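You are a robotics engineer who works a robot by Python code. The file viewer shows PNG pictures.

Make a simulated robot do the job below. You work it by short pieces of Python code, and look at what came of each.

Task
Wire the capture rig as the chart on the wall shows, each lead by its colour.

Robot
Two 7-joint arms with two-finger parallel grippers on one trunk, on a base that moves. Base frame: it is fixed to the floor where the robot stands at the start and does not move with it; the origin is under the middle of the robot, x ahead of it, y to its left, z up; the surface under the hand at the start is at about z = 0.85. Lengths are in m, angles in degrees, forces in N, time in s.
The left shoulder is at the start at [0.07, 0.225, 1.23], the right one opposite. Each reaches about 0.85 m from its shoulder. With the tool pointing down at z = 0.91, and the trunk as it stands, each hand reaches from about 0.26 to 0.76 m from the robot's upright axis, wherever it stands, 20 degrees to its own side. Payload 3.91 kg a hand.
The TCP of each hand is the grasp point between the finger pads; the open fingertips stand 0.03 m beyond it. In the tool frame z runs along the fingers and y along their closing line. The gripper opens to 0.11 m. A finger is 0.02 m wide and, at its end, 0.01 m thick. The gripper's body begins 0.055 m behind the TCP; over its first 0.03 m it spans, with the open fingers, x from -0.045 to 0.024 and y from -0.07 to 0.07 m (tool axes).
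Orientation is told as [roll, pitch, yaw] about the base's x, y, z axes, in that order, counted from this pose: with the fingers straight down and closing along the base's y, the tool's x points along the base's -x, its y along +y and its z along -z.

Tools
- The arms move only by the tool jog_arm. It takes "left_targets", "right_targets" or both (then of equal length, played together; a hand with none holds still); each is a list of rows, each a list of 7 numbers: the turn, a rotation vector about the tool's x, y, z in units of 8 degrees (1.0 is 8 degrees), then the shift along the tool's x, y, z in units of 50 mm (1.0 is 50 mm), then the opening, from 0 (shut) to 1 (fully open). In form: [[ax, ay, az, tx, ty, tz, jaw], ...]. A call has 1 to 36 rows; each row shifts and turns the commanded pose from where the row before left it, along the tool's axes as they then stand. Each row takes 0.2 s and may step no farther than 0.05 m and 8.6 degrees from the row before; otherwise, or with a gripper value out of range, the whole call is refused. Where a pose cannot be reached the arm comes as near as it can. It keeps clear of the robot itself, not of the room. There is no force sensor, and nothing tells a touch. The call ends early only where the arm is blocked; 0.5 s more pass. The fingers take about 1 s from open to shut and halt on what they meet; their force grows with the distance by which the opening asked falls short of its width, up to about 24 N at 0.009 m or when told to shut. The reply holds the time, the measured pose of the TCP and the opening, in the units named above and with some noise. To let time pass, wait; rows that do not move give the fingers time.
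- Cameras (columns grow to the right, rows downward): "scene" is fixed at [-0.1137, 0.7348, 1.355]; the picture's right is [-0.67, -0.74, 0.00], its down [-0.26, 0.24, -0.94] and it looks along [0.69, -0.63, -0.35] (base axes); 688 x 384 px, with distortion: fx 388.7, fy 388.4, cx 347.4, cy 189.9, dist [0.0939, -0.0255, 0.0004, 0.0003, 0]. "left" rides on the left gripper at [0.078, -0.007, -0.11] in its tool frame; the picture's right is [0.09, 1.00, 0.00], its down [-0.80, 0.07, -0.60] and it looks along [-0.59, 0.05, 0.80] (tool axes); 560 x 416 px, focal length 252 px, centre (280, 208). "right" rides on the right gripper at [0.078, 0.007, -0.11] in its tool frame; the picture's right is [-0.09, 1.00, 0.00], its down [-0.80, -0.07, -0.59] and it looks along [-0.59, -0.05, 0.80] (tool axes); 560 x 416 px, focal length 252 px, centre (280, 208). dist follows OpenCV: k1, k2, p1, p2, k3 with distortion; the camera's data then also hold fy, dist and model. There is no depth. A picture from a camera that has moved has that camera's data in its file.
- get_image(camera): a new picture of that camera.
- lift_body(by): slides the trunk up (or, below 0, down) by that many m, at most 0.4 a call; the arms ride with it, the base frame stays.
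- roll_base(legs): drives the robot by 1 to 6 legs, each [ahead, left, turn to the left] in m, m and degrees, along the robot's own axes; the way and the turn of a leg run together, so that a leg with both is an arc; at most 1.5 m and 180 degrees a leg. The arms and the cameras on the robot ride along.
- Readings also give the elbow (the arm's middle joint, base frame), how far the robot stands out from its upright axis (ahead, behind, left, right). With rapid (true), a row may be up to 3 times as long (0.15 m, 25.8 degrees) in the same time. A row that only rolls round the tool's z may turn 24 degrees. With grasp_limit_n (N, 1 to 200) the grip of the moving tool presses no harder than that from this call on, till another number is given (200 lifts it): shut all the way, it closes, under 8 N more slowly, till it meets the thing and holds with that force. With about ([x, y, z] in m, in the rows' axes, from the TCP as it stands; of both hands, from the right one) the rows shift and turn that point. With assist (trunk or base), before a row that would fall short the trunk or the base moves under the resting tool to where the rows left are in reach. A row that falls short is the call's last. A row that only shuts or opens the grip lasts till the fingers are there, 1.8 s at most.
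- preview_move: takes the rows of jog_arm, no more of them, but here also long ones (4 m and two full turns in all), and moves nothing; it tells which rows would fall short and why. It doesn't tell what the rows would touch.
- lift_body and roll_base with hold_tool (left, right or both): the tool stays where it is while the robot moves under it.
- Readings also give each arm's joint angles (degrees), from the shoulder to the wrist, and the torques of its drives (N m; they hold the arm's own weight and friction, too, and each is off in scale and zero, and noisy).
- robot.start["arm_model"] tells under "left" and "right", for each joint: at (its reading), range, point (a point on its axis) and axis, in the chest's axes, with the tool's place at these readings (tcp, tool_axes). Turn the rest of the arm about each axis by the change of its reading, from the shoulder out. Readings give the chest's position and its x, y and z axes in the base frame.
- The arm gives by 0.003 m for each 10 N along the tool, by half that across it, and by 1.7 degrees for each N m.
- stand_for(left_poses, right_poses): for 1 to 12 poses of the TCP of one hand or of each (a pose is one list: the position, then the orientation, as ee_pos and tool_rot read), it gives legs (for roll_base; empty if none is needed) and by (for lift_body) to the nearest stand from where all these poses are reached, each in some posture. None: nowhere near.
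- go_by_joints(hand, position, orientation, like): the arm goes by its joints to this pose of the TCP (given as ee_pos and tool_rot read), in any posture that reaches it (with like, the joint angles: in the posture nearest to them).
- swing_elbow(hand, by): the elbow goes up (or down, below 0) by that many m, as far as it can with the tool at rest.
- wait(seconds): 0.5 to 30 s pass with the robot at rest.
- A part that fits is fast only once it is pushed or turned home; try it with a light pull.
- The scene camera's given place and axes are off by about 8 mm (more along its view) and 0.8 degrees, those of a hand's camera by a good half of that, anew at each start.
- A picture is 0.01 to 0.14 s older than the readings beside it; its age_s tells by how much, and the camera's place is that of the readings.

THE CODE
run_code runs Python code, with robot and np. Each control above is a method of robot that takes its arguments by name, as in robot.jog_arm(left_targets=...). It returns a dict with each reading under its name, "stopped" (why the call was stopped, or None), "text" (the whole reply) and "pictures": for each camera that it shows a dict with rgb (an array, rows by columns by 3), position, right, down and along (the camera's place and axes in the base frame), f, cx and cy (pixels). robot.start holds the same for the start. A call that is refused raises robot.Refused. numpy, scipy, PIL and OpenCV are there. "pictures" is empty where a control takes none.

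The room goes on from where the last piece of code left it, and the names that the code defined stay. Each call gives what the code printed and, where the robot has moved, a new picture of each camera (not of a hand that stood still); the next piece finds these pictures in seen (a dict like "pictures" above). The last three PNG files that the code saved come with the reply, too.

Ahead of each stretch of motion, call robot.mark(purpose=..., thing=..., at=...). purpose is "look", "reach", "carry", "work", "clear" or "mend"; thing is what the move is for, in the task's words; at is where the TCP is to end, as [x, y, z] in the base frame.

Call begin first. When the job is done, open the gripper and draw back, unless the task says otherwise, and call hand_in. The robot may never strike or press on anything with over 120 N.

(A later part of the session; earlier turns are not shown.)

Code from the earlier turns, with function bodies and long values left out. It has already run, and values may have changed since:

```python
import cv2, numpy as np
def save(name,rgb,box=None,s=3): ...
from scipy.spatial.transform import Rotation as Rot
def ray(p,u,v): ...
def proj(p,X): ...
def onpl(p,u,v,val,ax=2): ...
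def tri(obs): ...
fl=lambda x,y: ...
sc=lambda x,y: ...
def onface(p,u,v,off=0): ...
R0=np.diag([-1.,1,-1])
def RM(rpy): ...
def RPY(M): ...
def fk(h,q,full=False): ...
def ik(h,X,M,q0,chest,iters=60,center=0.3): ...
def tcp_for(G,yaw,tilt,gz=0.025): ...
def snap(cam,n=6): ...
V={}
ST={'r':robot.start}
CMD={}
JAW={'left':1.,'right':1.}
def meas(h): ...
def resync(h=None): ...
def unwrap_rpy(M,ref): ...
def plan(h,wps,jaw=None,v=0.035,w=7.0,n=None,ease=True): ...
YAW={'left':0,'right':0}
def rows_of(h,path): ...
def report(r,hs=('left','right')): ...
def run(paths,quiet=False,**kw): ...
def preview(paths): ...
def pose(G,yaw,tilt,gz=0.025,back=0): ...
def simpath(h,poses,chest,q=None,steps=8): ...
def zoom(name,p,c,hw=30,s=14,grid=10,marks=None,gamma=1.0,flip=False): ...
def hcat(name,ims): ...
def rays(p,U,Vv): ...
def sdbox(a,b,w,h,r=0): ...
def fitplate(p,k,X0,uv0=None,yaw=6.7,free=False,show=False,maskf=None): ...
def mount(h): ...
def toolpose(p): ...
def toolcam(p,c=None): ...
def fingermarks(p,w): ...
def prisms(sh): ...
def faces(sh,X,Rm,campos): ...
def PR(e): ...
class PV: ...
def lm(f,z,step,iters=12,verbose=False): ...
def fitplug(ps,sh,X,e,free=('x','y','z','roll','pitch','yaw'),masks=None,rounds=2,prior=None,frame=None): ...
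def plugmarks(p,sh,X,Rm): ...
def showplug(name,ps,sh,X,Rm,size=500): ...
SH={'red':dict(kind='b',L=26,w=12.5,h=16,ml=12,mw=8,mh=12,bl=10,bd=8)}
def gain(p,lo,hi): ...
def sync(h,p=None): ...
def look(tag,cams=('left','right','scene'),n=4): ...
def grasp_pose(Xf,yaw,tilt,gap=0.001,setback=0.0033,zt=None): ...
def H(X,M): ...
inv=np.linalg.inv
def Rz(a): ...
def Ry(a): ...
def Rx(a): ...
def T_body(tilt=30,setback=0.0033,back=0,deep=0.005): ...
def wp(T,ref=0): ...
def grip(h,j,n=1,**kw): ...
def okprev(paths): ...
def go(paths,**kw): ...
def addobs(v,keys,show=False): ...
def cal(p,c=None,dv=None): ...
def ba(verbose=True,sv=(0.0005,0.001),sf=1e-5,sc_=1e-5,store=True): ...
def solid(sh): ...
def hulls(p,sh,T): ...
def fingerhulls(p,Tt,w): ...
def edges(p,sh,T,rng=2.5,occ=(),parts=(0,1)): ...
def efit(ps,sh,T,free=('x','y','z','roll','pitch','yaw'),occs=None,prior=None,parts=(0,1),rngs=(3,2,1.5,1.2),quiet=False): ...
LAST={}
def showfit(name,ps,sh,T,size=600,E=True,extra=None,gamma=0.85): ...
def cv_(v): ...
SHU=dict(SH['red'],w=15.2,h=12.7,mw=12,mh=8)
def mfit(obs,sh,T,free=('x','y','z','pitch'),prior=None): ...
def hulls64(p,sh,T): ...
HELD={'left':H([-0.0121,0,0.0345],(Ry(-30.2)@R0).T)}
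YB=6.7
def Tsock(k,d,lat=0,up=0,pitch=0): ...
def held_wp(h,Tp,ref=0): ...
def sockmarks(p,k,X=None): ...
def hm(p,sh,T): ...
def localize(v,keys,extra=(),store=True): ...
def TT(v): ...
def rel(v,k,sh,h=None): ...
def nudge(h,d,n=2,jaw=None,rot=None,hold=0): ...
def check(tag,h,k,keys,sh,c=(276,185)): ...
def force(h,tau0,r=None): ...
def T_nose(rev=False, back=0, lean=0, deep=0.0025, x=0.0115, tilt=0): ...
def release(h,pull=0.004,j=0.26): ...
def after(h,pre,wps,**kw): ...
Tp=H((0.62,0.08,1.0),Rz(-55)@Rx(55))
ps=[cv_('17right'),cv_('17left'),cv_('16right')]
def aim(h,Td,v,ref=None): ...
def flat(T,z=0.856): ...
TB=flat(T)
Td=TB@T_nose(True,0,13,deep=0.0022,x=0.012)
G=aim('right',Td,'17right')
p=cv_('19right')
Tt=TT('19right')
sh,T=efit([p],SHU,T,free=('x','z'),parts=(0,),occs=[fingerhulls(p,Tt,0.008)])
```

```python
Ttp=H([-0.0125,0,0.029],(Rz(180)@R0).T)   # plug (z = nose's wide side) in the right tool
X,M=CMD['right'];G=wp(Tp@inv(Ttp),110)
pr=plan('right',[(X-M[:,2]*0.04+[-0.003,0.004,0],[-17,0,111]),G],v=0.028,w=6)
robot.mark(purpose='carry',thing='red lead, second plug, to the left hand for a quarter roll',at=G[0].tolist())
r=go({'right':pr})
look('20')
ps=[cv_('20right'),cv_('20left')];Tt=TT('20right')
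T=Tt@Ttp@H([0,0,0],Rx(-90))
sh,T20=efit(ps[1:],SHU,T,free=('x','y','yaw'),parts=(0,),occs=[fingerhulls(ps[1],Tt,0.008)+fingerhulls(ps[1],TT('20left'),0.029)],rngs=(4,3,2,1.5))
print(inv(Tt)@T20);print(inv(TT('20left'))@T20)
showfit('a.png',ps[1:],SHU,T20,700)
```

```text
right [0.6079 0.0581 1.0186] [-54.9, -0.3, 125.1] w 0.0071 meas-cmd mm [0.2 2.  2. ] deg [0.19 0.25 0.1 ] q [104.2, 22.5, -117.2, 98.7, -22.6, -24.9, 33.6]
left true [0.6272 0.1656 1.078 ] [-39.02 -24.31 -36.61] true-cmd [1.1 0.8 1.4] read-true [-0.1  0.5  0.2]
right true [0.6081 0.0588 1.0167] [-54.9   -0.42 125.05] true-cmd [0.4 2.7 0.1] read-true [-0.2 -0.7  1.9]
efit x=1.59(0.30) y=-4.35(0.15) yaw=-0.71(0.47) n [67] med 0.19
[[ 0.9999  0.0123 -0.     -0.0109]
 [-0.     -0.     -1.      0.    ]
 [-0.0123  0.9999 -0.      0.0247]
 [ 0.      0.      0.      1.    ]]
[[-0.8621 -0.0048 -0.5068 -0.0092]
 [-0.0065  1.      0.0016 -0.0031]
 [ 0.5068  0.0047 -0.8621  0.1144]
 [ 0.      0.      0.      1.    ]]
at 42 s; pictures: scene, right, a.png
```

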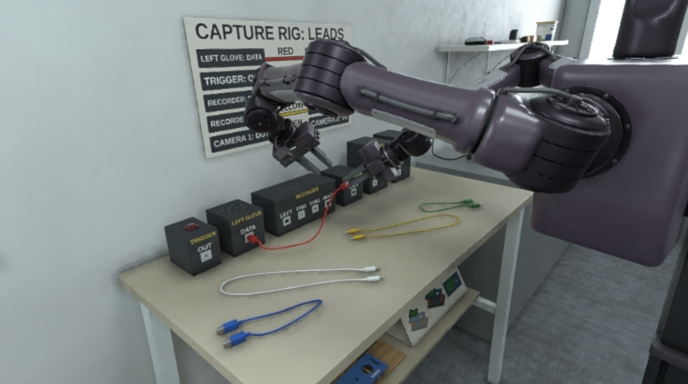

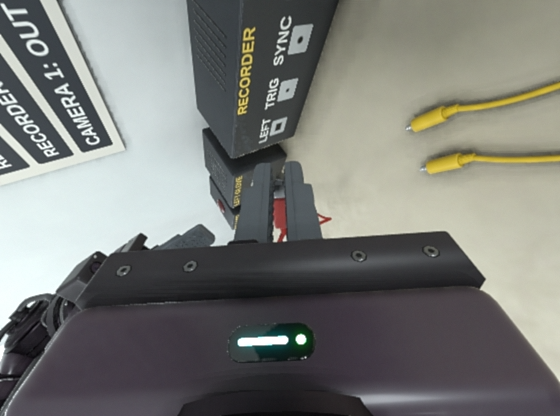

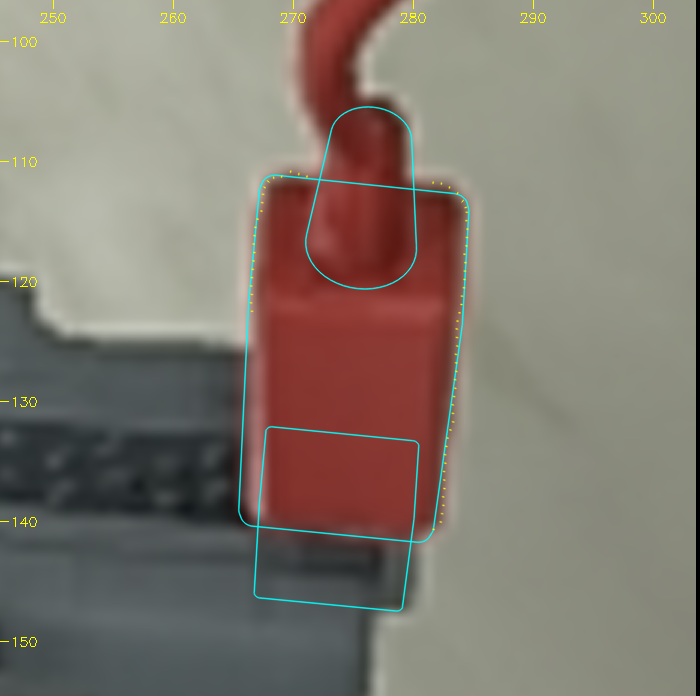

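```python
Tg=H(T20[:3,3],(Tt@Ttp@H([0,0,0],Rx(-90)))[:3,:3])
Td=Tg@T_body(deep=0.009,setback=0.004)
G=aim('left',Td,'20left')
robot.mark(purpose='reach',thing='red lead, body of the second plug',at=G[0].tolist())
r=go({'left':plan('left',[G],v=0.02)})
look('21',('left',))
p=cv_('21left');Tl=TT('21left')
sh,T21=efit([p],SHU,Tl@inv(T_body(deep=0.009,setback=0.004)),free=('x','y','z'),parts=(0,),rngs=(4,3,2,1.5))
print(inv(Tl)@T21)
showfit('a.png',[p],SHU,T21,700)
```

```text
left [0.6116 0.111  1.0216] [-38.9, -23.7, -36.7] w 0.029 meas-cmd mm [-0.5  0.5  0.1] deg [-0.08 -0.04 -0.01] q [101.7, 30.4, -114.9, 63.0, -48.8, 56.5, 95.5]
left true [0.6121 0.1115 1.0202] [-39.03 -23.71 -36.68] true-cmd [ 0.   1.  -1.3] read-true [-0.5 -0.5  1.4]
efit x=1.69(0.62) y=0.23(0.04) z=0.90(0.35) n [144] med 0.13
[[-0.866  -0.     -0.5    -0.0149]
 [ 0.      1.      0.      0.0002]
 [ 0.5    -0.     -0.866   0.0359]
 [ 0.      0.      0.      1.    ]]
at 43 s; pictures: scene, left, a.png
```

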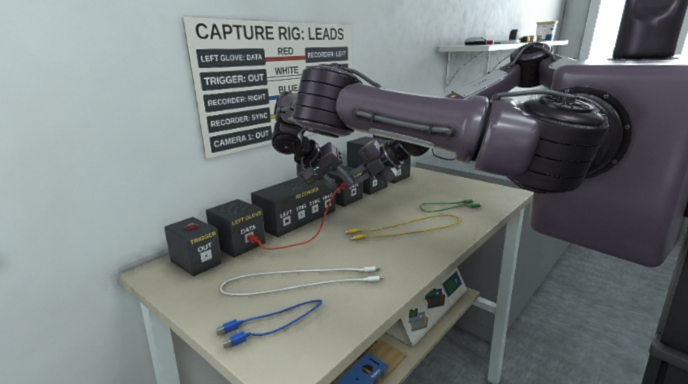

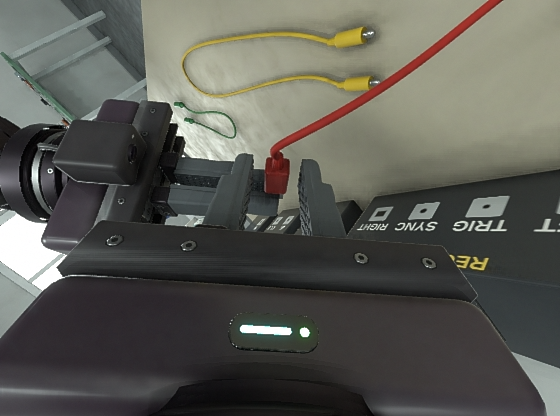

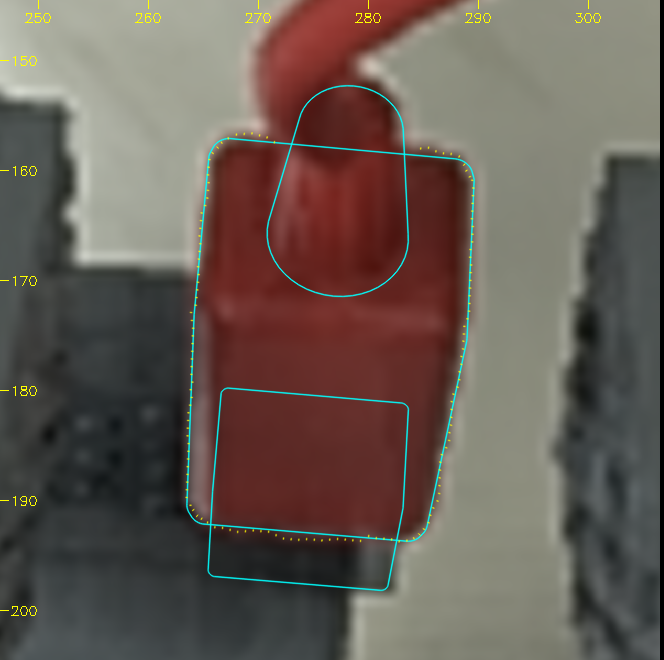

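```python
sh,T7=efit([cv_('7left')],SHU,TT('7left')@inv(T_body(deep=0.009,setback=0.004)),free=('x','y','z'),parts=(0,),rngs=(4,3,2,1.5));print((inv(TT('7left'))@T7)[:3,3])
HELD['left']=inv(Tl)@T21
r=grip('left',0.0)
assert 0.012<r['left_grip_width']<0.016
X,M=CMD['right'];Xb=X-M[:,2]*0.05+[0,-0.01,0.01]
robot.mark(purpose='clear',thing='red lead, second plug handed over',at=Xb.tolist())
r=go({'right':after('right',[(X,M,0.25,YAW['right'])]*2,[(Xb,unwrap_rpy(M,YAW['right']))],v=0.02)})
look('22',('left','right'))
T=TT('22left')@HELD['left'];ps=[cv_('22right'),cv_('22left')]
showfit('a.png',ps,SHU,T,700,E=False)
```

```text
efit x=-1.61(0.65) y=-1.19(0.05) z=0.73(0.38) n [148] med 0.22
[-0.0119 -0.0012  0.0344]
left [0.6136 0.111  1.0231] [-38.9, -23.7, -36.7] w 0.014 meas-cmd mm [1.5 0.5 1.6] deg [-0.08 -0.04 -0.01] q [101.7, 30.2, -114.9, 62.7, -48.9, 56.6, 95.5]
right [0.572  0.0256 1.0572] [-55.0, -0.1, 125.1] w 0.0282 meas-cmd mm [-2.2  3.   1.9] deg [0.08 0.06 0.1 ] q [110.4, 30.9, -116.0, 110.5, -27.5, -25.8, 36.4]
left true [0.6123 0.1104 1.022 ] [-39.02 -23.67 -36.71] true-cmd [ 0.2 -0.1  0.4] read-true [1.3 0.1 1.2]
right true [0.572  0.0264 1.0558] [-55.12  -0.1  125.22] true-cmd [-2.1  3.8  0.5] read-true [-0.  -0.8  1.4]
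at 47 s; pictures: scene, right, left, a.png
```

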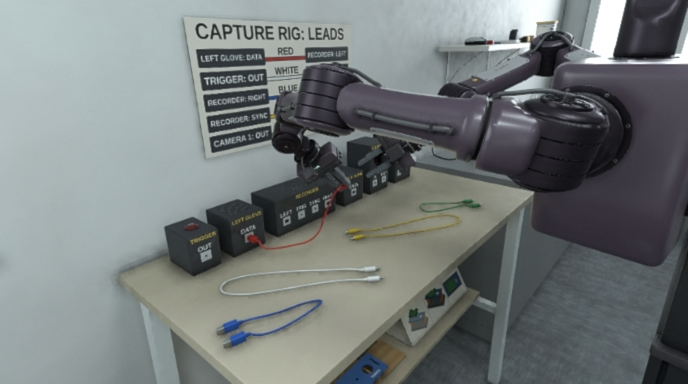

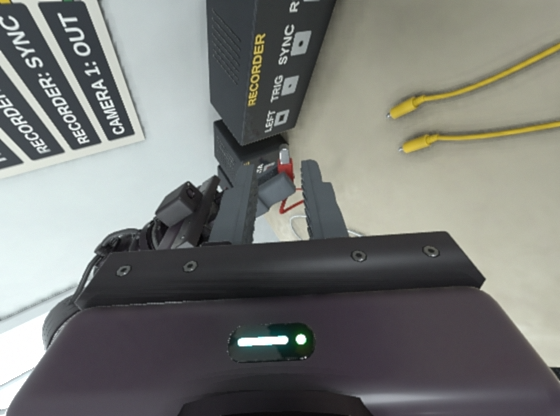

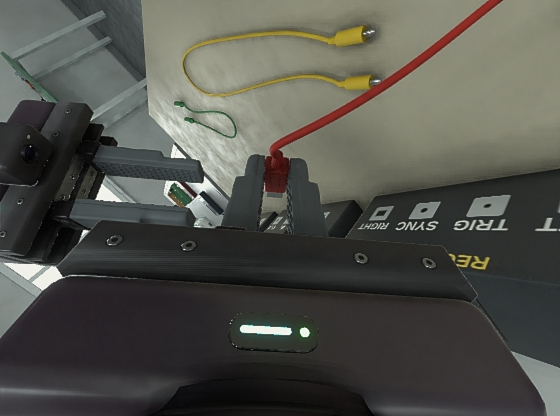

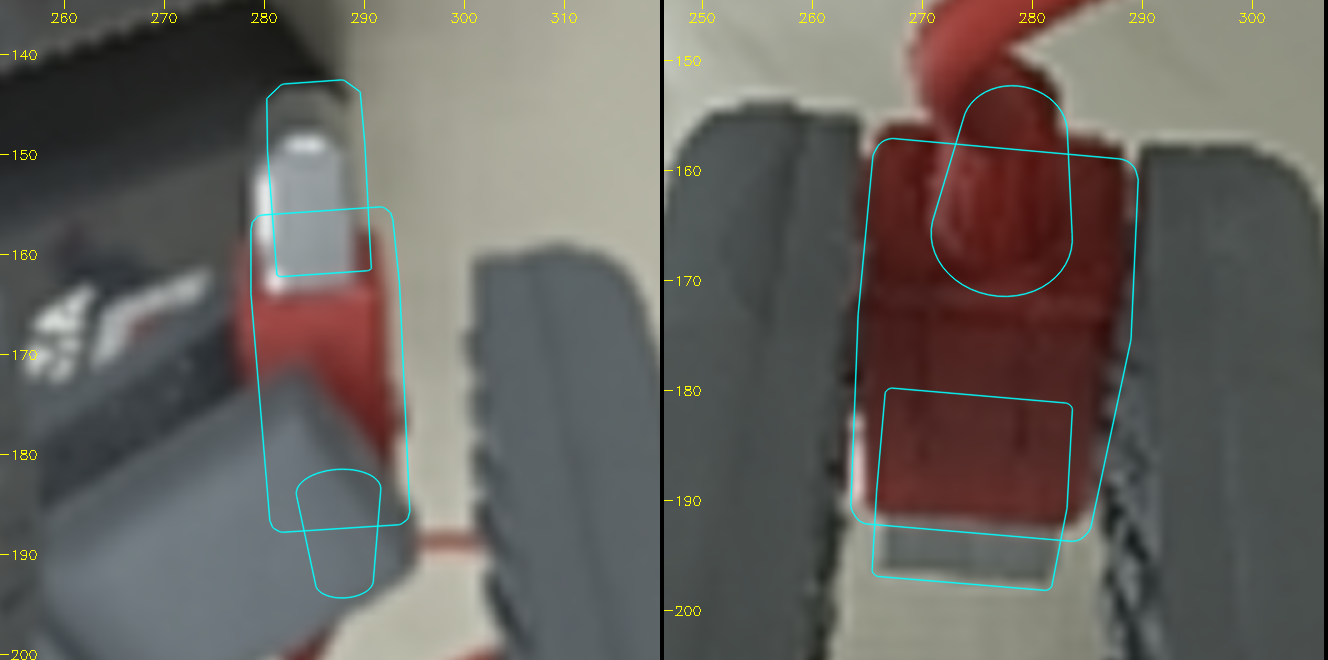

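```python
p=ps[1];T=TT('22left')@HELD['left']
sh,T=mfit([(p,0,(275,191.8),(0,1)),(p,0,(268,155.8),(0,-1)),(p,0,(285,157),(0,-1)),(p,1,(265.8,194),(-1,0)),(p,1,(281.8,195),(1,0))],SHU,T,free=('z','y'))
HELD['left']=inv(TT('22left'))@T;print(HELD['left'][:3,3])
G=held_wp('left',Tsock('rl',-0.021,0,0.0009))
pl=plan('left',[held_wp('left',H((0.665,0.145,0.965),Rz(-20)@Rx(-12))),held_wp('left',Tsock('rl',-0.038,-0.003,0.015)),G],v=0.025,w=6)
robot.mark(purpose='carry',thing='red lead, second plug, to RECORDER: LEFT',at=G[0].tolist())
r=go({'left':pl})
check('23','left','rl',['rt','rs','rr'],SHU)
```

```text
mfit z=-1.06 y=-0.04 res [ 0.2 -0.1  0.2 -0.3 -0.3]
[-0.0143  0.0002  0.0369]
left [0.6915 0.1893 0.9152] [-0.1, -29.8, 6.6] w 0.0139 meas-cmd mm [1.9 2.  1. ] deg [-0.11  0.19 -0.15] q [93.7, 27.6, -112.1, 70.0, -52.3, -13.1, 139.4]
left true [0.6898 0.1893 0.9145] [ -0.17 -29.82   6.69] true-cmd [0.2 2.  0.3] read-true [1.7 0.  0.7]
loc 23left [-1.44 -0.38  0.37] [ 0.02  0.01 -0.04] res [ 0.4  0.6 -0.3 -0.3 -0.1 -0.3]
front [-22.14   1.59   1.44] tip [-9.54  1.55  1.4 ] rpy [-0.13  0.18 -0.14]
at 50 s; pictures: scene, left, a.png
```

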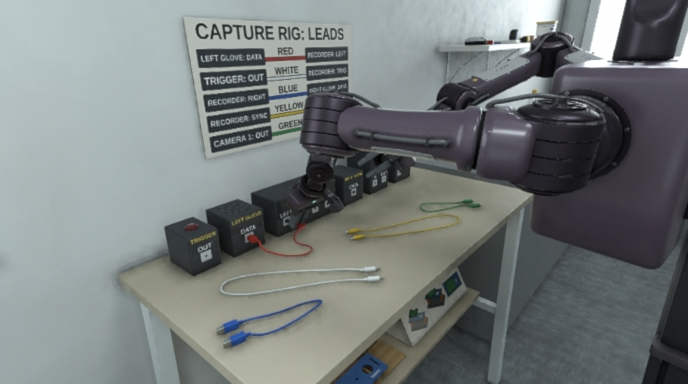

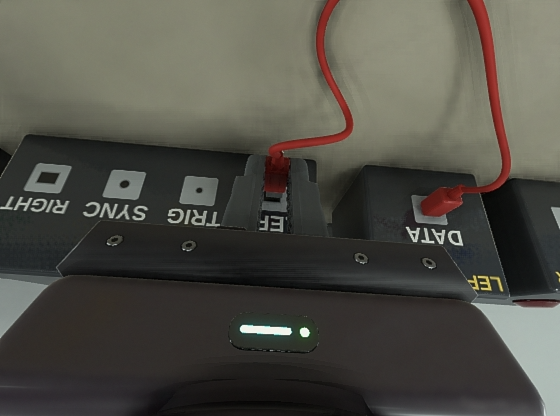

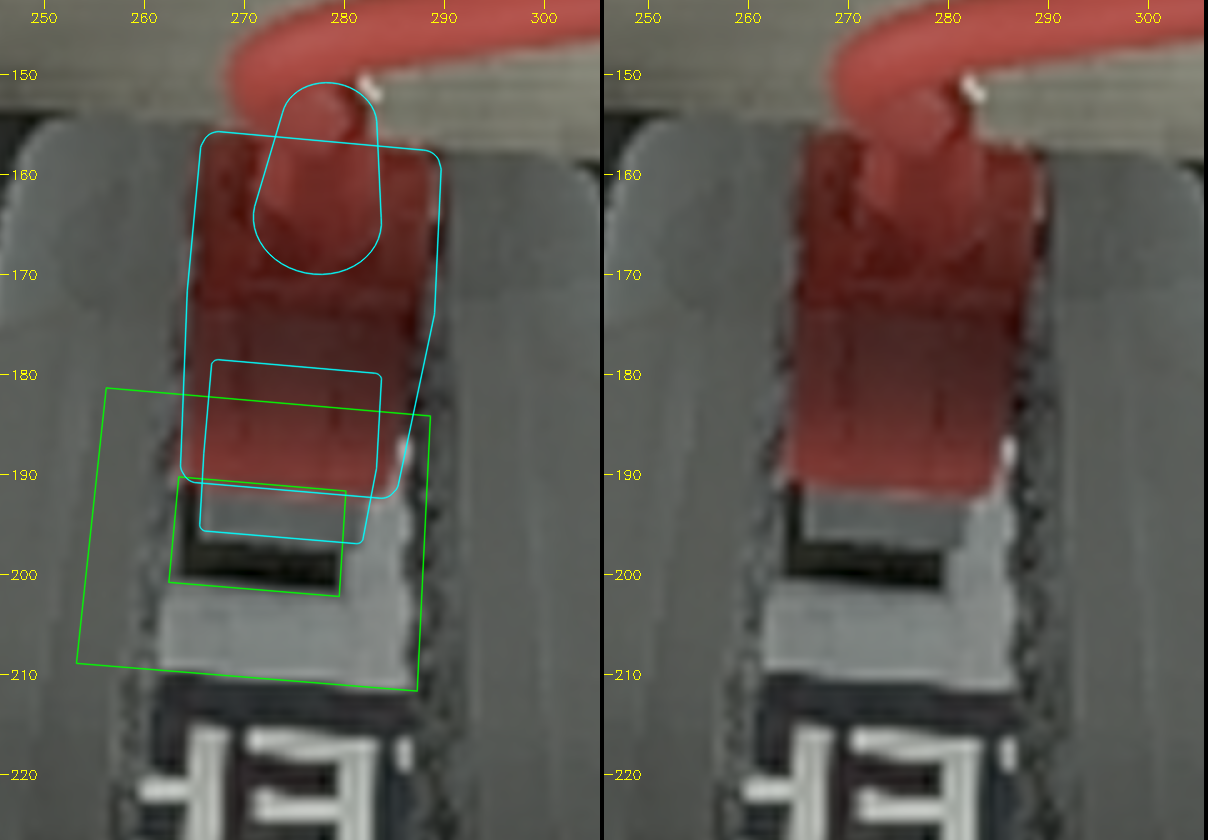

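```python
p=cv_('23left')
T=Tsock('lg',0)
sh,T=efit([p],SHU,T,free=('x',),parts=(0,));print((inv(Tsock('lg',0))@T)[:3,3]*1000)
sh,T2=efit([p],SHU,Tsock('lg',0),free=('x','z'),parts=(0,));print((inv(Tsock('lg',0))@T2)[:3,3]*1000)
hcat('a.png',[zoom(None,p,(440,203),30,13,marks=sockmarks(p,'lg')+hm(p,SHU,Tsock('lg',0)),gamma=0.7),zoom(None,p,(440,203),30,13,gamma=0.7)])
```

```text
efit x=-2.06(0.13) n [143] med 0.32
[-2.0642  0.      0.    ]
efit x=-2.20(0.13) z=0.44(0.06) n [143] med 0.16
[-2.1996  0.      0.4352]
at 50 s; pictures: a.png
```

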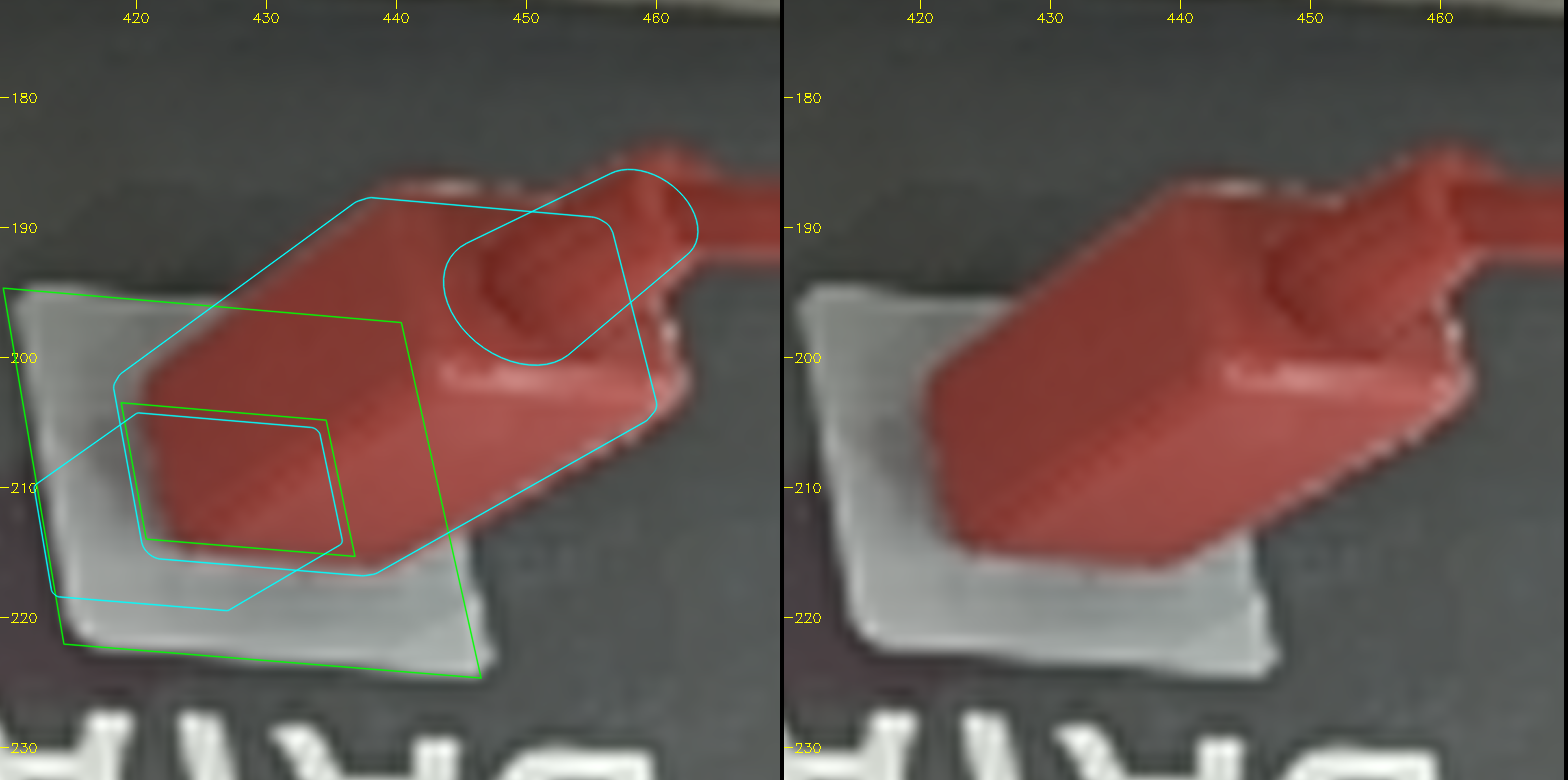

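```python
def pushrows(h,ds):
    X,M=CMD[h];B=Rz(YB)
    return run({h:[(X+B@np.array(d,float)/1000,M,JAW[h],YAW[h]) for d in ds]},quiet=True)
def insert(tag,h,k,keys,sh,T,tip,up=0.6,seat=-2.0,press=8.5,pull=3.8,depth1=6):
    robot.mark(purpose='work',thing=f'plug into socket {NAME[k]}',at=held_wp(h,Tsock(k,0))[0].tolist())
    q0=np.array(ST['r'][h+'_joint torques']);f0=T[0,3]*1000;t0=tip[0]*1000;dy=-tip[1]*1000;dz=up-tip[2]*1000
    a=max(0.5,-t0-4);b=-t0+depth1
    pushrows(h,[[a,dy,dz]]+[[x,dy,dz] for x in np.linspace(a,b,4)[1:]]);print('half-way force',force(h,q0))
    T1,tip1=check(tag+'a',h,k,keys,sh)
    if tip1[0]*1000<depth1-3.2: print('NOT ENTERING');return False,q0
    d=seat-T1[0,3]*1000; lag=(f0+b)-T1[0,3]*1000
    tot=d-lag*0.5+press
    pushrows(h,[[x,0,0] for x in np.linspace(0,tot,5)[1:]]+[[tot,0,0]]);print('press force',force(h,q0))
    T2,tip2=check(tag+'b',h,k,keys,sh)
    over=f0+b+tot-T2[0,3]*1000;print('overshoot',over)
    if T2[0,3]*1000<seat-1.8: print('NOT HOME');return False,q0
    robot.mark(purpose='work',thing=f'light pull on the plug in {NAME[k]}',at=meas(h)[0].tolist())
    pushrows(h,[[-x,0,0] for x in np.linspace(0,over+pull,4)[1:]]+[[-over-pull,0,0]]);print('pull force',force(h,q0))
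    T3,tip3=check(tag+'c',h,k,keys,sh)
    ok=(T2[0,3]-T3[0,3])<0.0007;print('HOLDS' if ok else 'CAME OUT');return ok,q0
NAME={'to':'TRIGGER: OUT','lg':'LEFT GLOVE: DATA','rl':'RECORDER: LEFT','rt':'RECORDER: TRIG','rs':'RECORDER: SYNC','rr':'RECORDER: RIGHT','rg':'RIGHT GLOVE: DATA','c1i':'CAMERA 1: IN','c1o':'CAMERA 1: OUT','c2i':'CAMERA 2: IN'}
T,tip=rel('23left','rl',SHU)
ok,q0=insert('24','left','rl',['rt','rs','rr'],SHU,T,tip)
```

```text
front [-22.14   1.59   1.44] tip [-9.54  1.55  1.4 ] rpy [-0.13  0.18 -0.14]
half-way force [ 4.2 -0.3  3.8]
left true [0.7039 0.1898 0.9129] [ -0.06 -29.27   6.58] true-cmd [-1.4  2.3 -0.6] read-true [ 1.7 -0.9 -0.5]
loc 24aleft [-1.45 -0.64  0.53] [ 0.03  0.01 -0.05] res [ 0.5  0.7 -0.6 -0.5  0.1 -0.2]
front [-8.39  0.2  -0.36] tip [ 4.21  0.15 -0.52] rpy [-0.03  0.73 -0.2 ]
press force [14.6 -3.1  1.9]
left true [0.7118 0.1898 0.9127] [  0.32 -28.81   6.52] true-cmd [-7.3  0.6 -0.7] read-true [1.9 0.7 0.2]
loc 24bleft [-0.66  0.15  0.94] [ 0.   -0.01 -0.01] res [ 0.4  0.3 -0.4 -0.3  0.   0. ]
front [ 0.19  0.19 -0.29] tip [12.79  0.18 -0.55] rpy [ 0.28  1.18 -0.03]
overshoot 7.202587473300952
pull force [-6.4 -2.3  6.4]
left true [0.7131 0.1901 0.9123] [ -0.05 -29.89   6.76] true-cmd [ 4.9  2.2 -1.2] read-true [0.2 0.2 0.5]
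loc 24cleft [-2.13 -0.13  0.5 ] [ 0.05  0.02 -0.06] res [ 0.6  1.  -0.6 -0.5  0.  -0.5]
front [ 0.48  0.08 -0.64] tip [13.08  0.07 -0.67] rpy [ 0.01  0.12 -0.03]
HOLDS
at 54 s; pictures: scene, left, a.png
```

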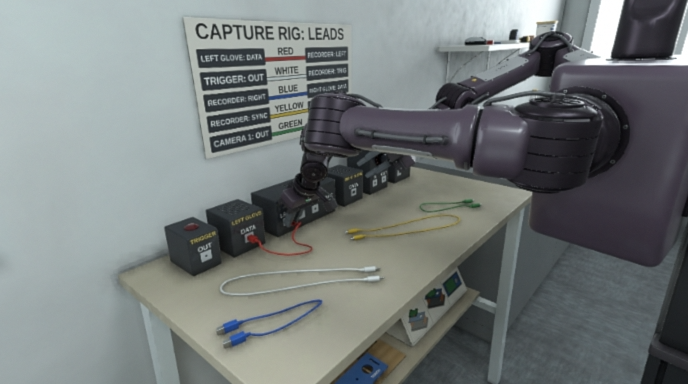

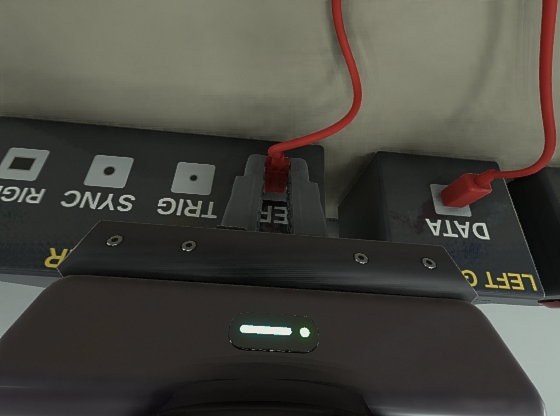

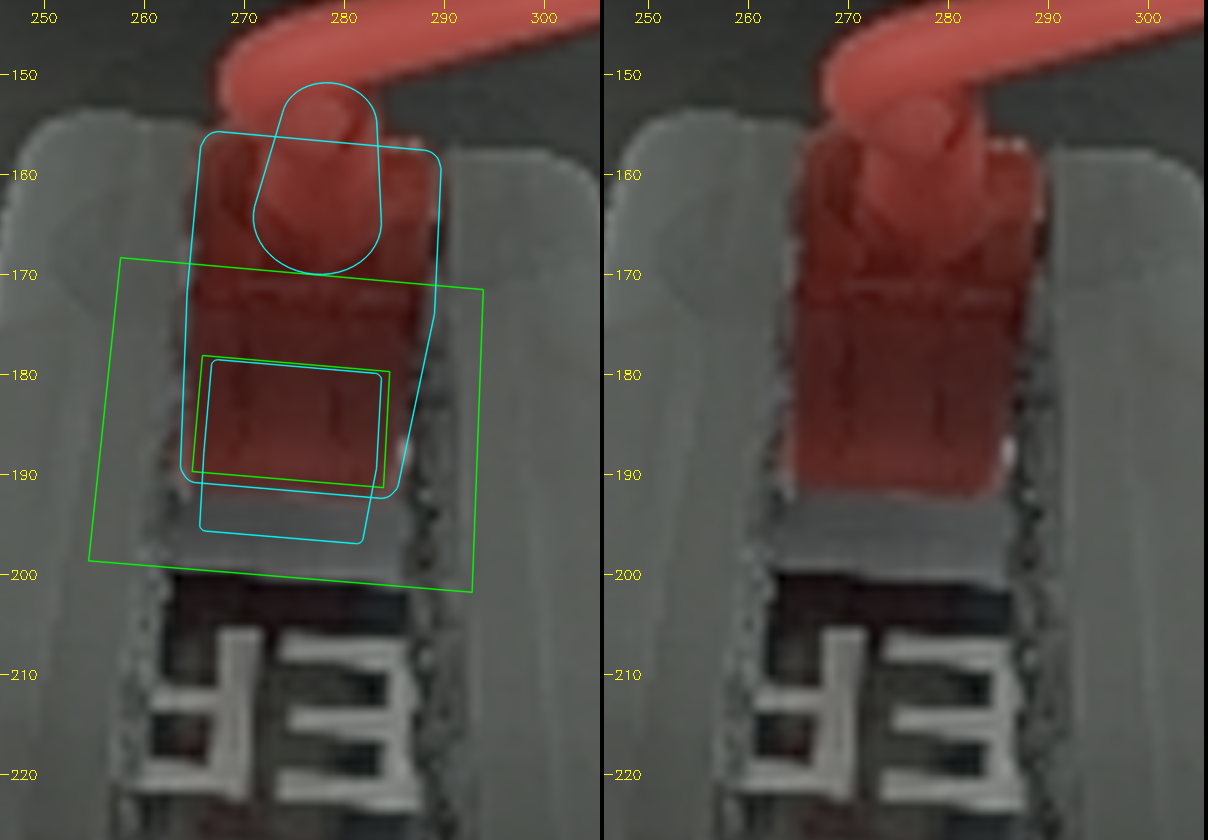

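```python
SH['white']=dict(kind='c',L=26,w=12,h=12,ml=14,mw=3.5,mh=3.5,bl=10,bd=7.5,r=0.8,ch=1.2,cs=0.6)
look('25',('scene',))
ps=[cv_('0left'),cv_('0scene')]
for nm,a,b,yaw in(('w1',fl(821,1124),sc(903,635),-124),('w2',fl(772,1196),sc(916,673),-124)):
    X=tri([(ps[0],*a),(ps[1],*b)])[0];X[2]=0.856
    sh,T=efit(ps,SH['white'],H(X,Rz(yaw)),free=('x','y','z','yaw','L','w'),parts=(0,))
    LAST[nm]=T;print(nm,T[:3,3],np.degrees(np.arctan2(T[1,0],T[0,0])))
    showfit(nm+'.png',ps+[cv_('25scene')],sh,T,500,E=False)
ps=[cv_('20right'),cv_('21left'),cv_('1left')]
SH['yellow']=dict(kind='c',L=26,w=12,h=12,ml=9.5,mw=5.5,mh=5.5,bl=10,bd=7.5,r=0.8,ch=1.0,cs=0.6)
X=tri([(ps[0],426,168),(ps[1],362,35),(ps[2],141,76.5)]);print(X)
sh,T=efit(ps,SH['yellow'],H(X[0],Rz(69)),free=('x','y','z','yaw','pitch','L','w'),parts=(0,));print(T[:3,3])
showfit('a.png',ps,sh,T,600)
```

```text
efit x=-0.70(1.04) y=2.15(0.89) z=0.63(0.51) yaw=11.62(7.40) L=17.94(29.29) w=8.87(1.56) n [16, 20] med 0.1
w1 [0.4356 0.1531 0.8566] -112.37743988914373
efit x=-0.17(1.40) y=2.35(1.12) z=1.38(1.56) yaw=37.43(14.99) L=9.53(30.00) w=6.67(1.14) n [8, 9] med 0.12
w2 [0.4029 0.1748 0.8574] -86.57252585455124
(array([0.5828, 0.0877, 0.8583]), [array([2. , 1.7]), array([0.7, 1.2]), array([1. , 0.9])])
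efit x=1.03(0.23) y=-0.53(0.16) z=-4.36(0.23) yaw=1.74(0.64) pitch=-2.14(0.68) L=27.35(0.71) w=11.04(0.28) n [122, 94, 69] med 0.3
[0.5837 0.0885 0.854 ]
at 54 s; pictures: w1.png, w2.png, a.png
```

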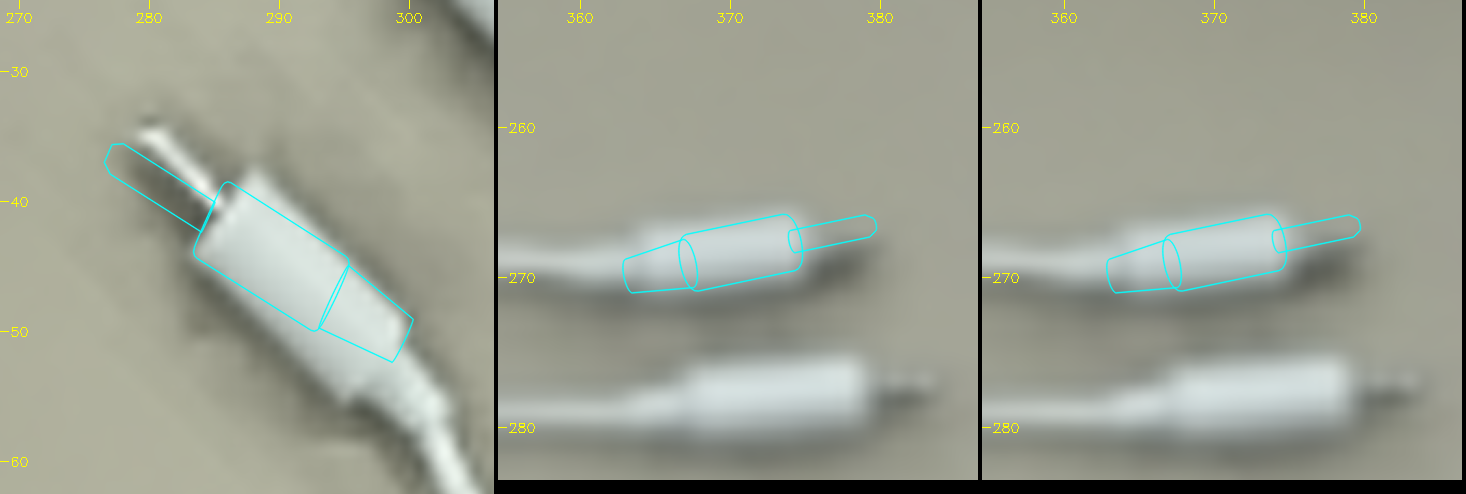

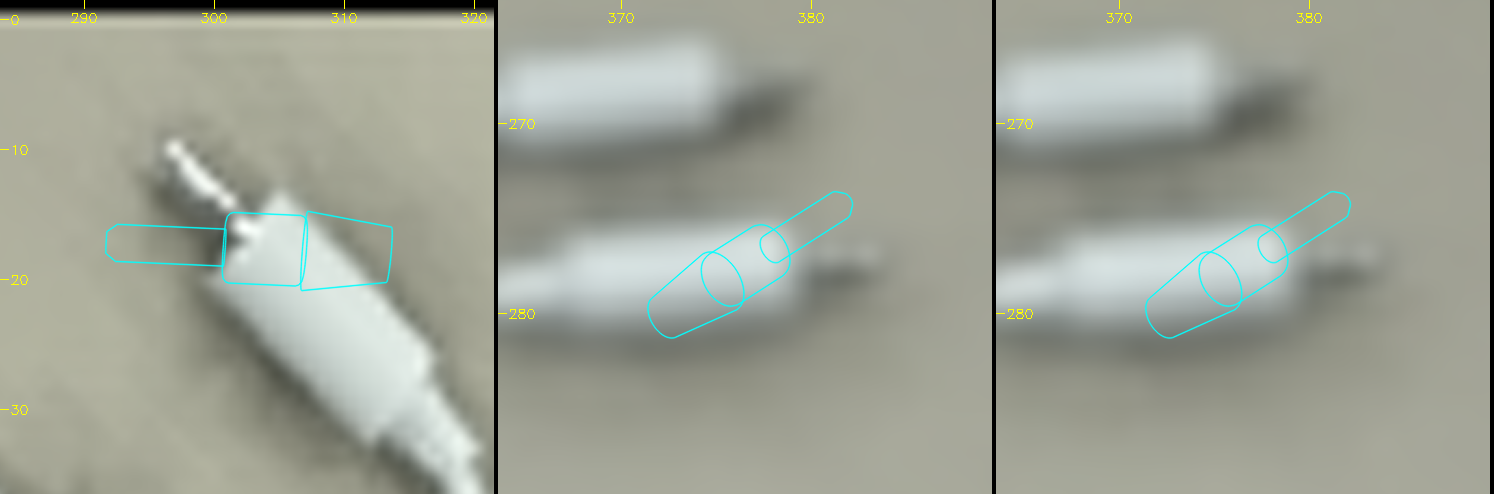

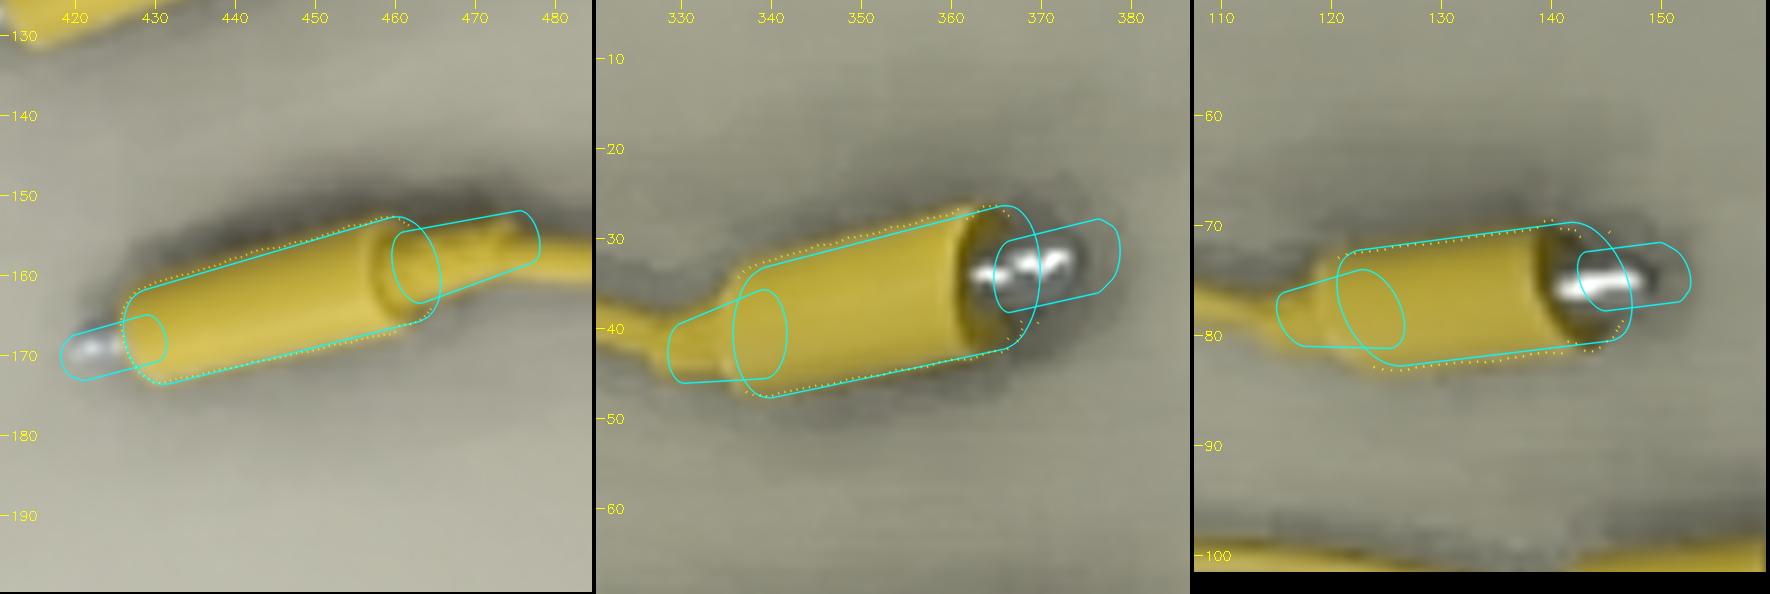

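```python
p=cv_('0left')
def lying(p,f,b,z=0.8555):
    A,B=onpl(p,*f,z),onpl(p,*b,z);yaw=np.degrees(np.arctan2(*(A-B)[1::-1]));print(A,'yaw',yaw.round(1),'len',np.linalg.norm(A-B).round(4));return H(A,Rz(yaw))
W1=lying(p,(286,40.3),(297.3,52.3));W2=lying(p,(302.3,16.5),(314.3,29.3))
CMD['left']=(CMD['left'][0]+[0.0005,0.0015,0.0],CMD['left'][1])
X,M=CMD['left']
G=wp(W1@T_body(25,back=0.055),-120)
pl=after('left',release('left'),[(X-M[:,2]*0.05,RPY(M)),((0.56,0.215,0.99),[0,-27,-55]),(*G,0.22)],v=0.03,w=7.5)
X,M=CMD['right']
pr=plan('right',[((0.55,-0.08,1.08),[-35,-10,100])],n=10)
print(len(pl))
robot.mark(purpose='reach',thing='white lead, first plug',at=G[0].tolist())
r=go({'left':pl,'right':pr})
look('26')
p=cv_('26left')
hcat('a.png',[zoom(None,p,proj(p,W1[:3,3]),40,10,marks=hm(p,SH['white'],W1)+hm(p,SH['white'],W2)),zoom(None,p,proj(p,W1[:3,3]),40,10)])
save('b.png',V['26scene']['rgb'],(170,0,500,300),4)
```

```text
[0.4342 0.1553 0.8555] yaw -125.7 len 0.0251
[0.4014 0.177  0.8555] yaw -123.7 len 0.0255
25
left [0.465  0.194  0.9357] [0.1, -25.3, -125.8] w 0.0247 meas-cmd mm [ 1.9 -1.6  1.2] deg [-0.3   0.1  -0.05] q [107.6, 45.2, -124.9, 95.0, -60.3, 34.8, 14.9]
right [ 0.5501 -0.0783  1.0805] [-35.3, -10.0, 100.1] w 0.0282 meas-cmd mm [0.1 1.7 0.5] deg [ 0.05 -0.29  0.05] q [117.3, 39.6, -109.4, 113.1, -56.5, -9.4, 66.5]
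left true [0.4623 0.1947 0.9349] [   0.04  -25.38 -125.69] true-cmd [-0.8 -0.8  0.4] read-true [ 2.7 -0.7  0.8]
right true [ 0.5494 -0.0781  1.0801] [-35.28 -10.06 100.09] true-cmd [-0.6  1.9  0.1] read-true [ 0.7 -0.2  0.4]
at 59 s; pictures: scene, right, left, a.png, b.png
```

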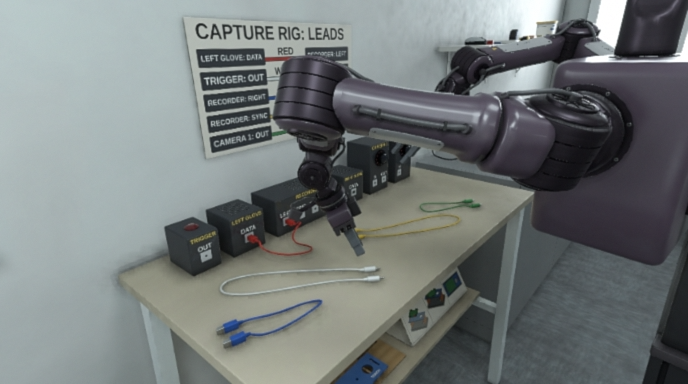

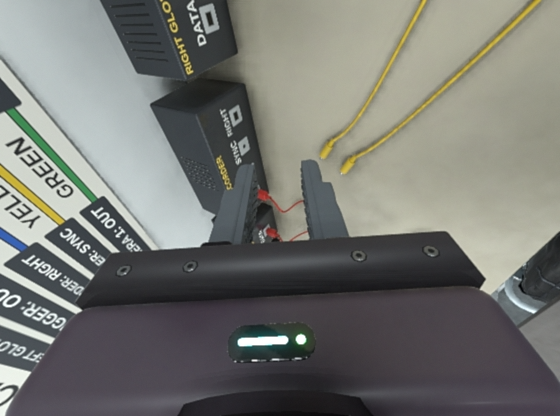

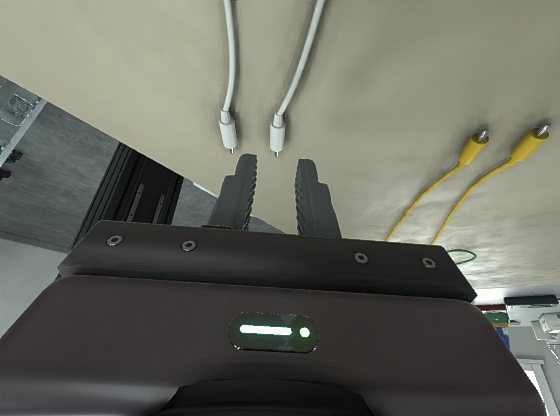

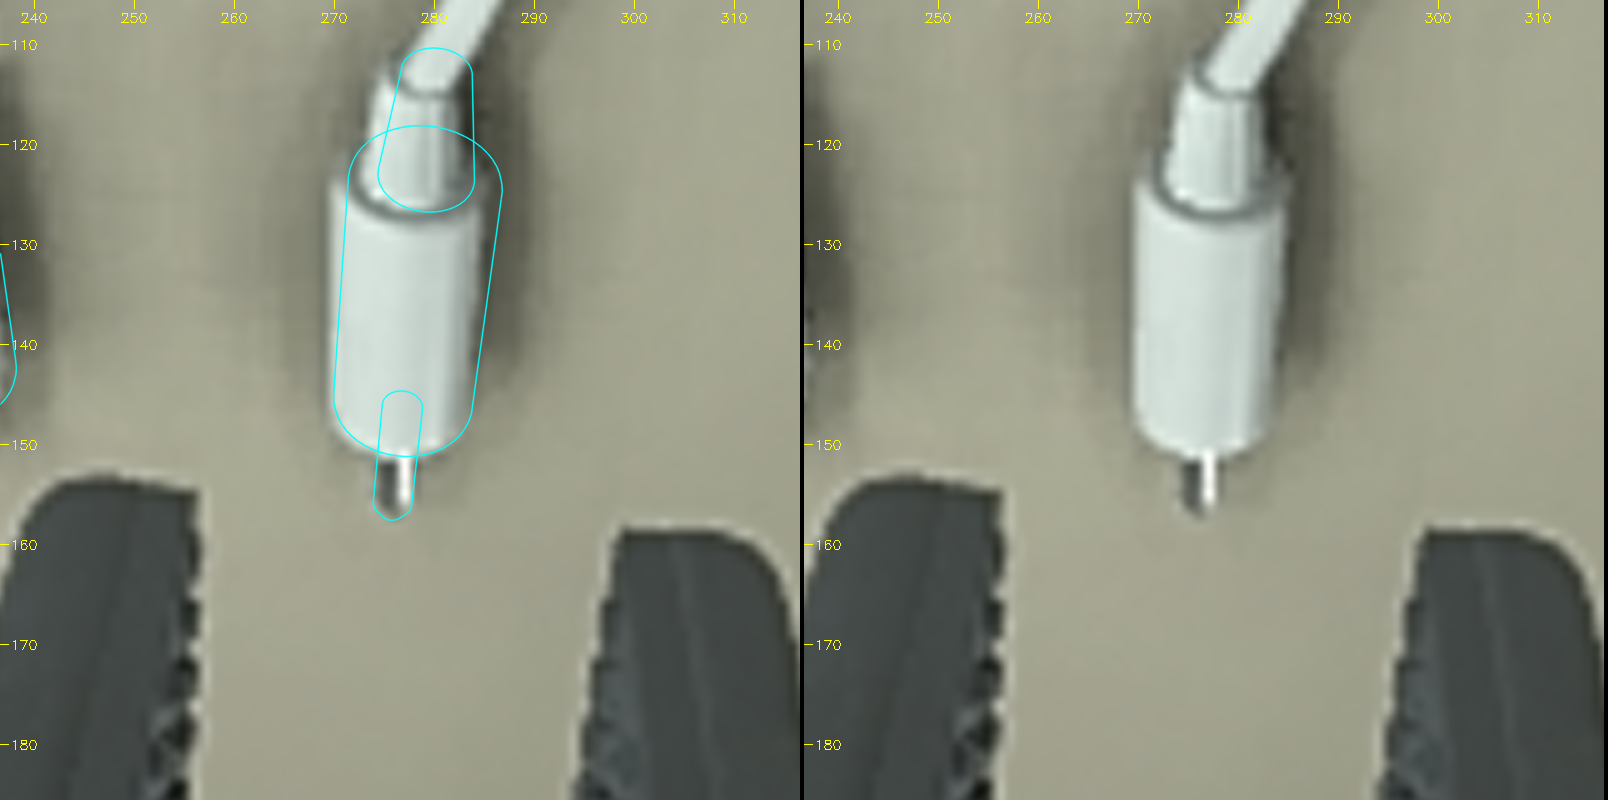

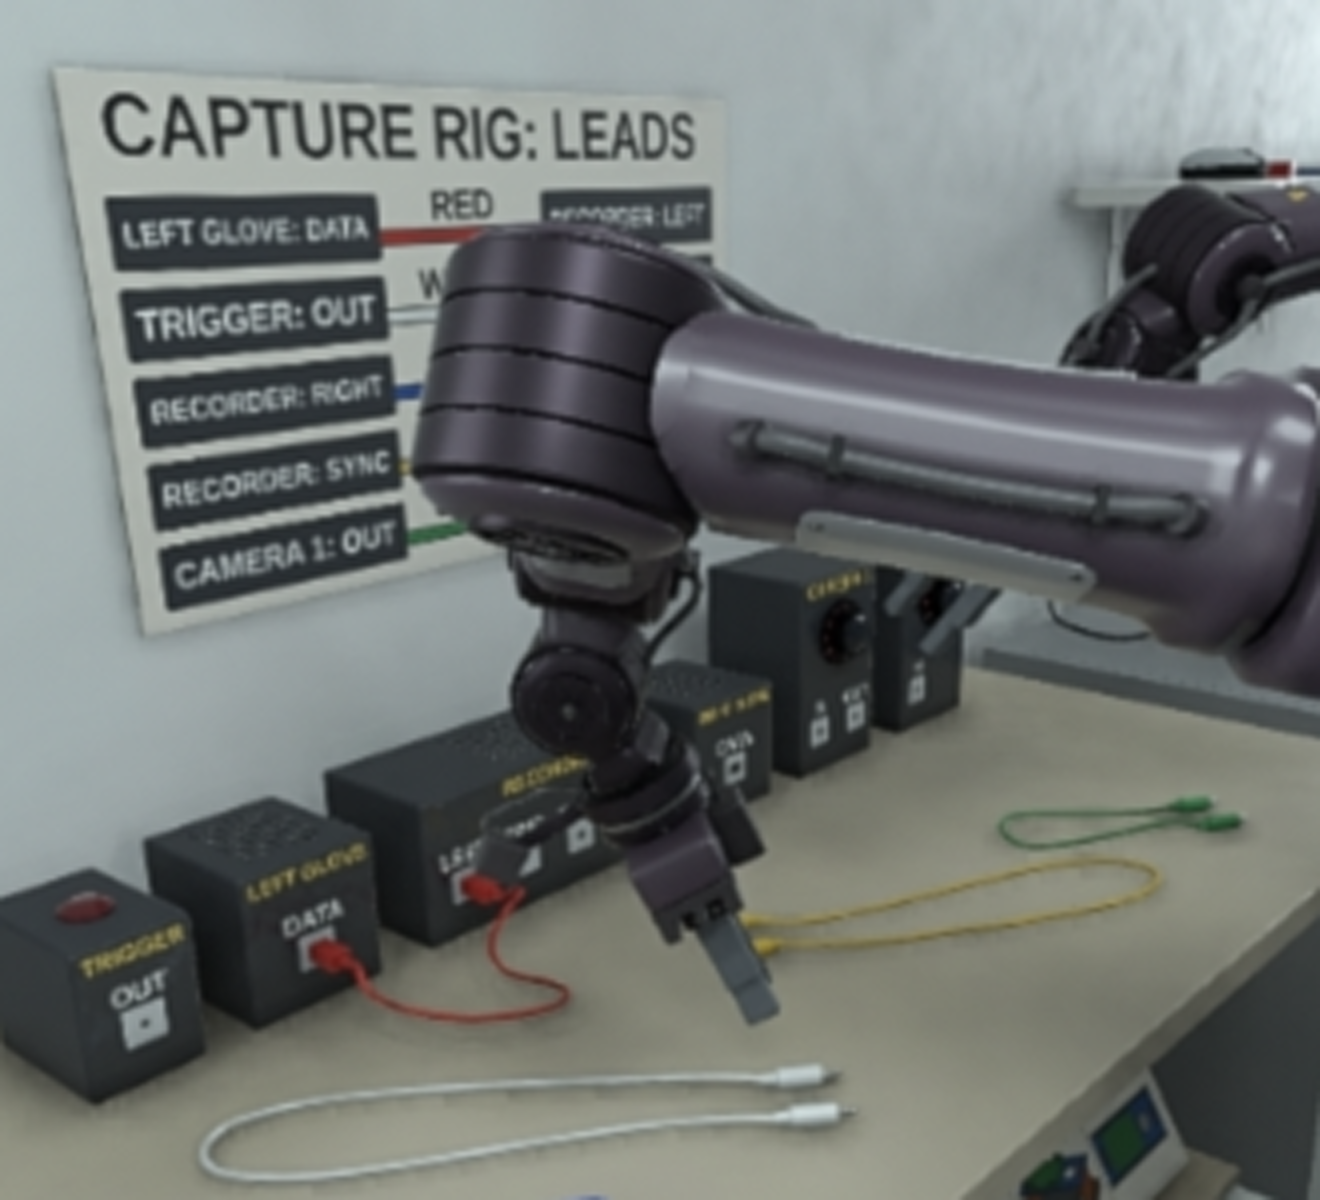

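```python
d0=0.7586
p=cv_('23left');A=p['avg'].mean(2)
for u in (50,100,150,200):
    col=A[120:170,u-2:u+3].mean(1);g=np.diff(col);k=np.argmin(g);w=-g[k-1:k+2];v=120+k+.5+(w[2]-w[0])/w.sum();print(u,v,onface(p,u,v))
p=cv_('26left')
sh,T=efit([p],SH['white'],W1@H([0,-0.0006,0],Rz(2)),free=('x','y','yaw','w','L'),parts=(0,),rngs=(2,1.5,1.2));print(T[:3,3])
showfit('a.png',[p],sh,T,700)
```

```text
50 135.8258366882801 [0.7623 0.0131 0.8512]
100 140.0211032629013 [0.7577 0.0519 0.8509]
150 144.68731828033924 [0.7531 0.0916 0.851 ]
200 148.87827396392822 [0.7483 0.1319 0.8506]
efit x=0.85(0.37) y=-0.74(0.24) yaw=-4.35(0.87) w=10.91(0.40) L=25.95(0.89) n [96] med 0.36
[0.4326 0.1554 0.8555]
at 59 s; pictures: a.png
```

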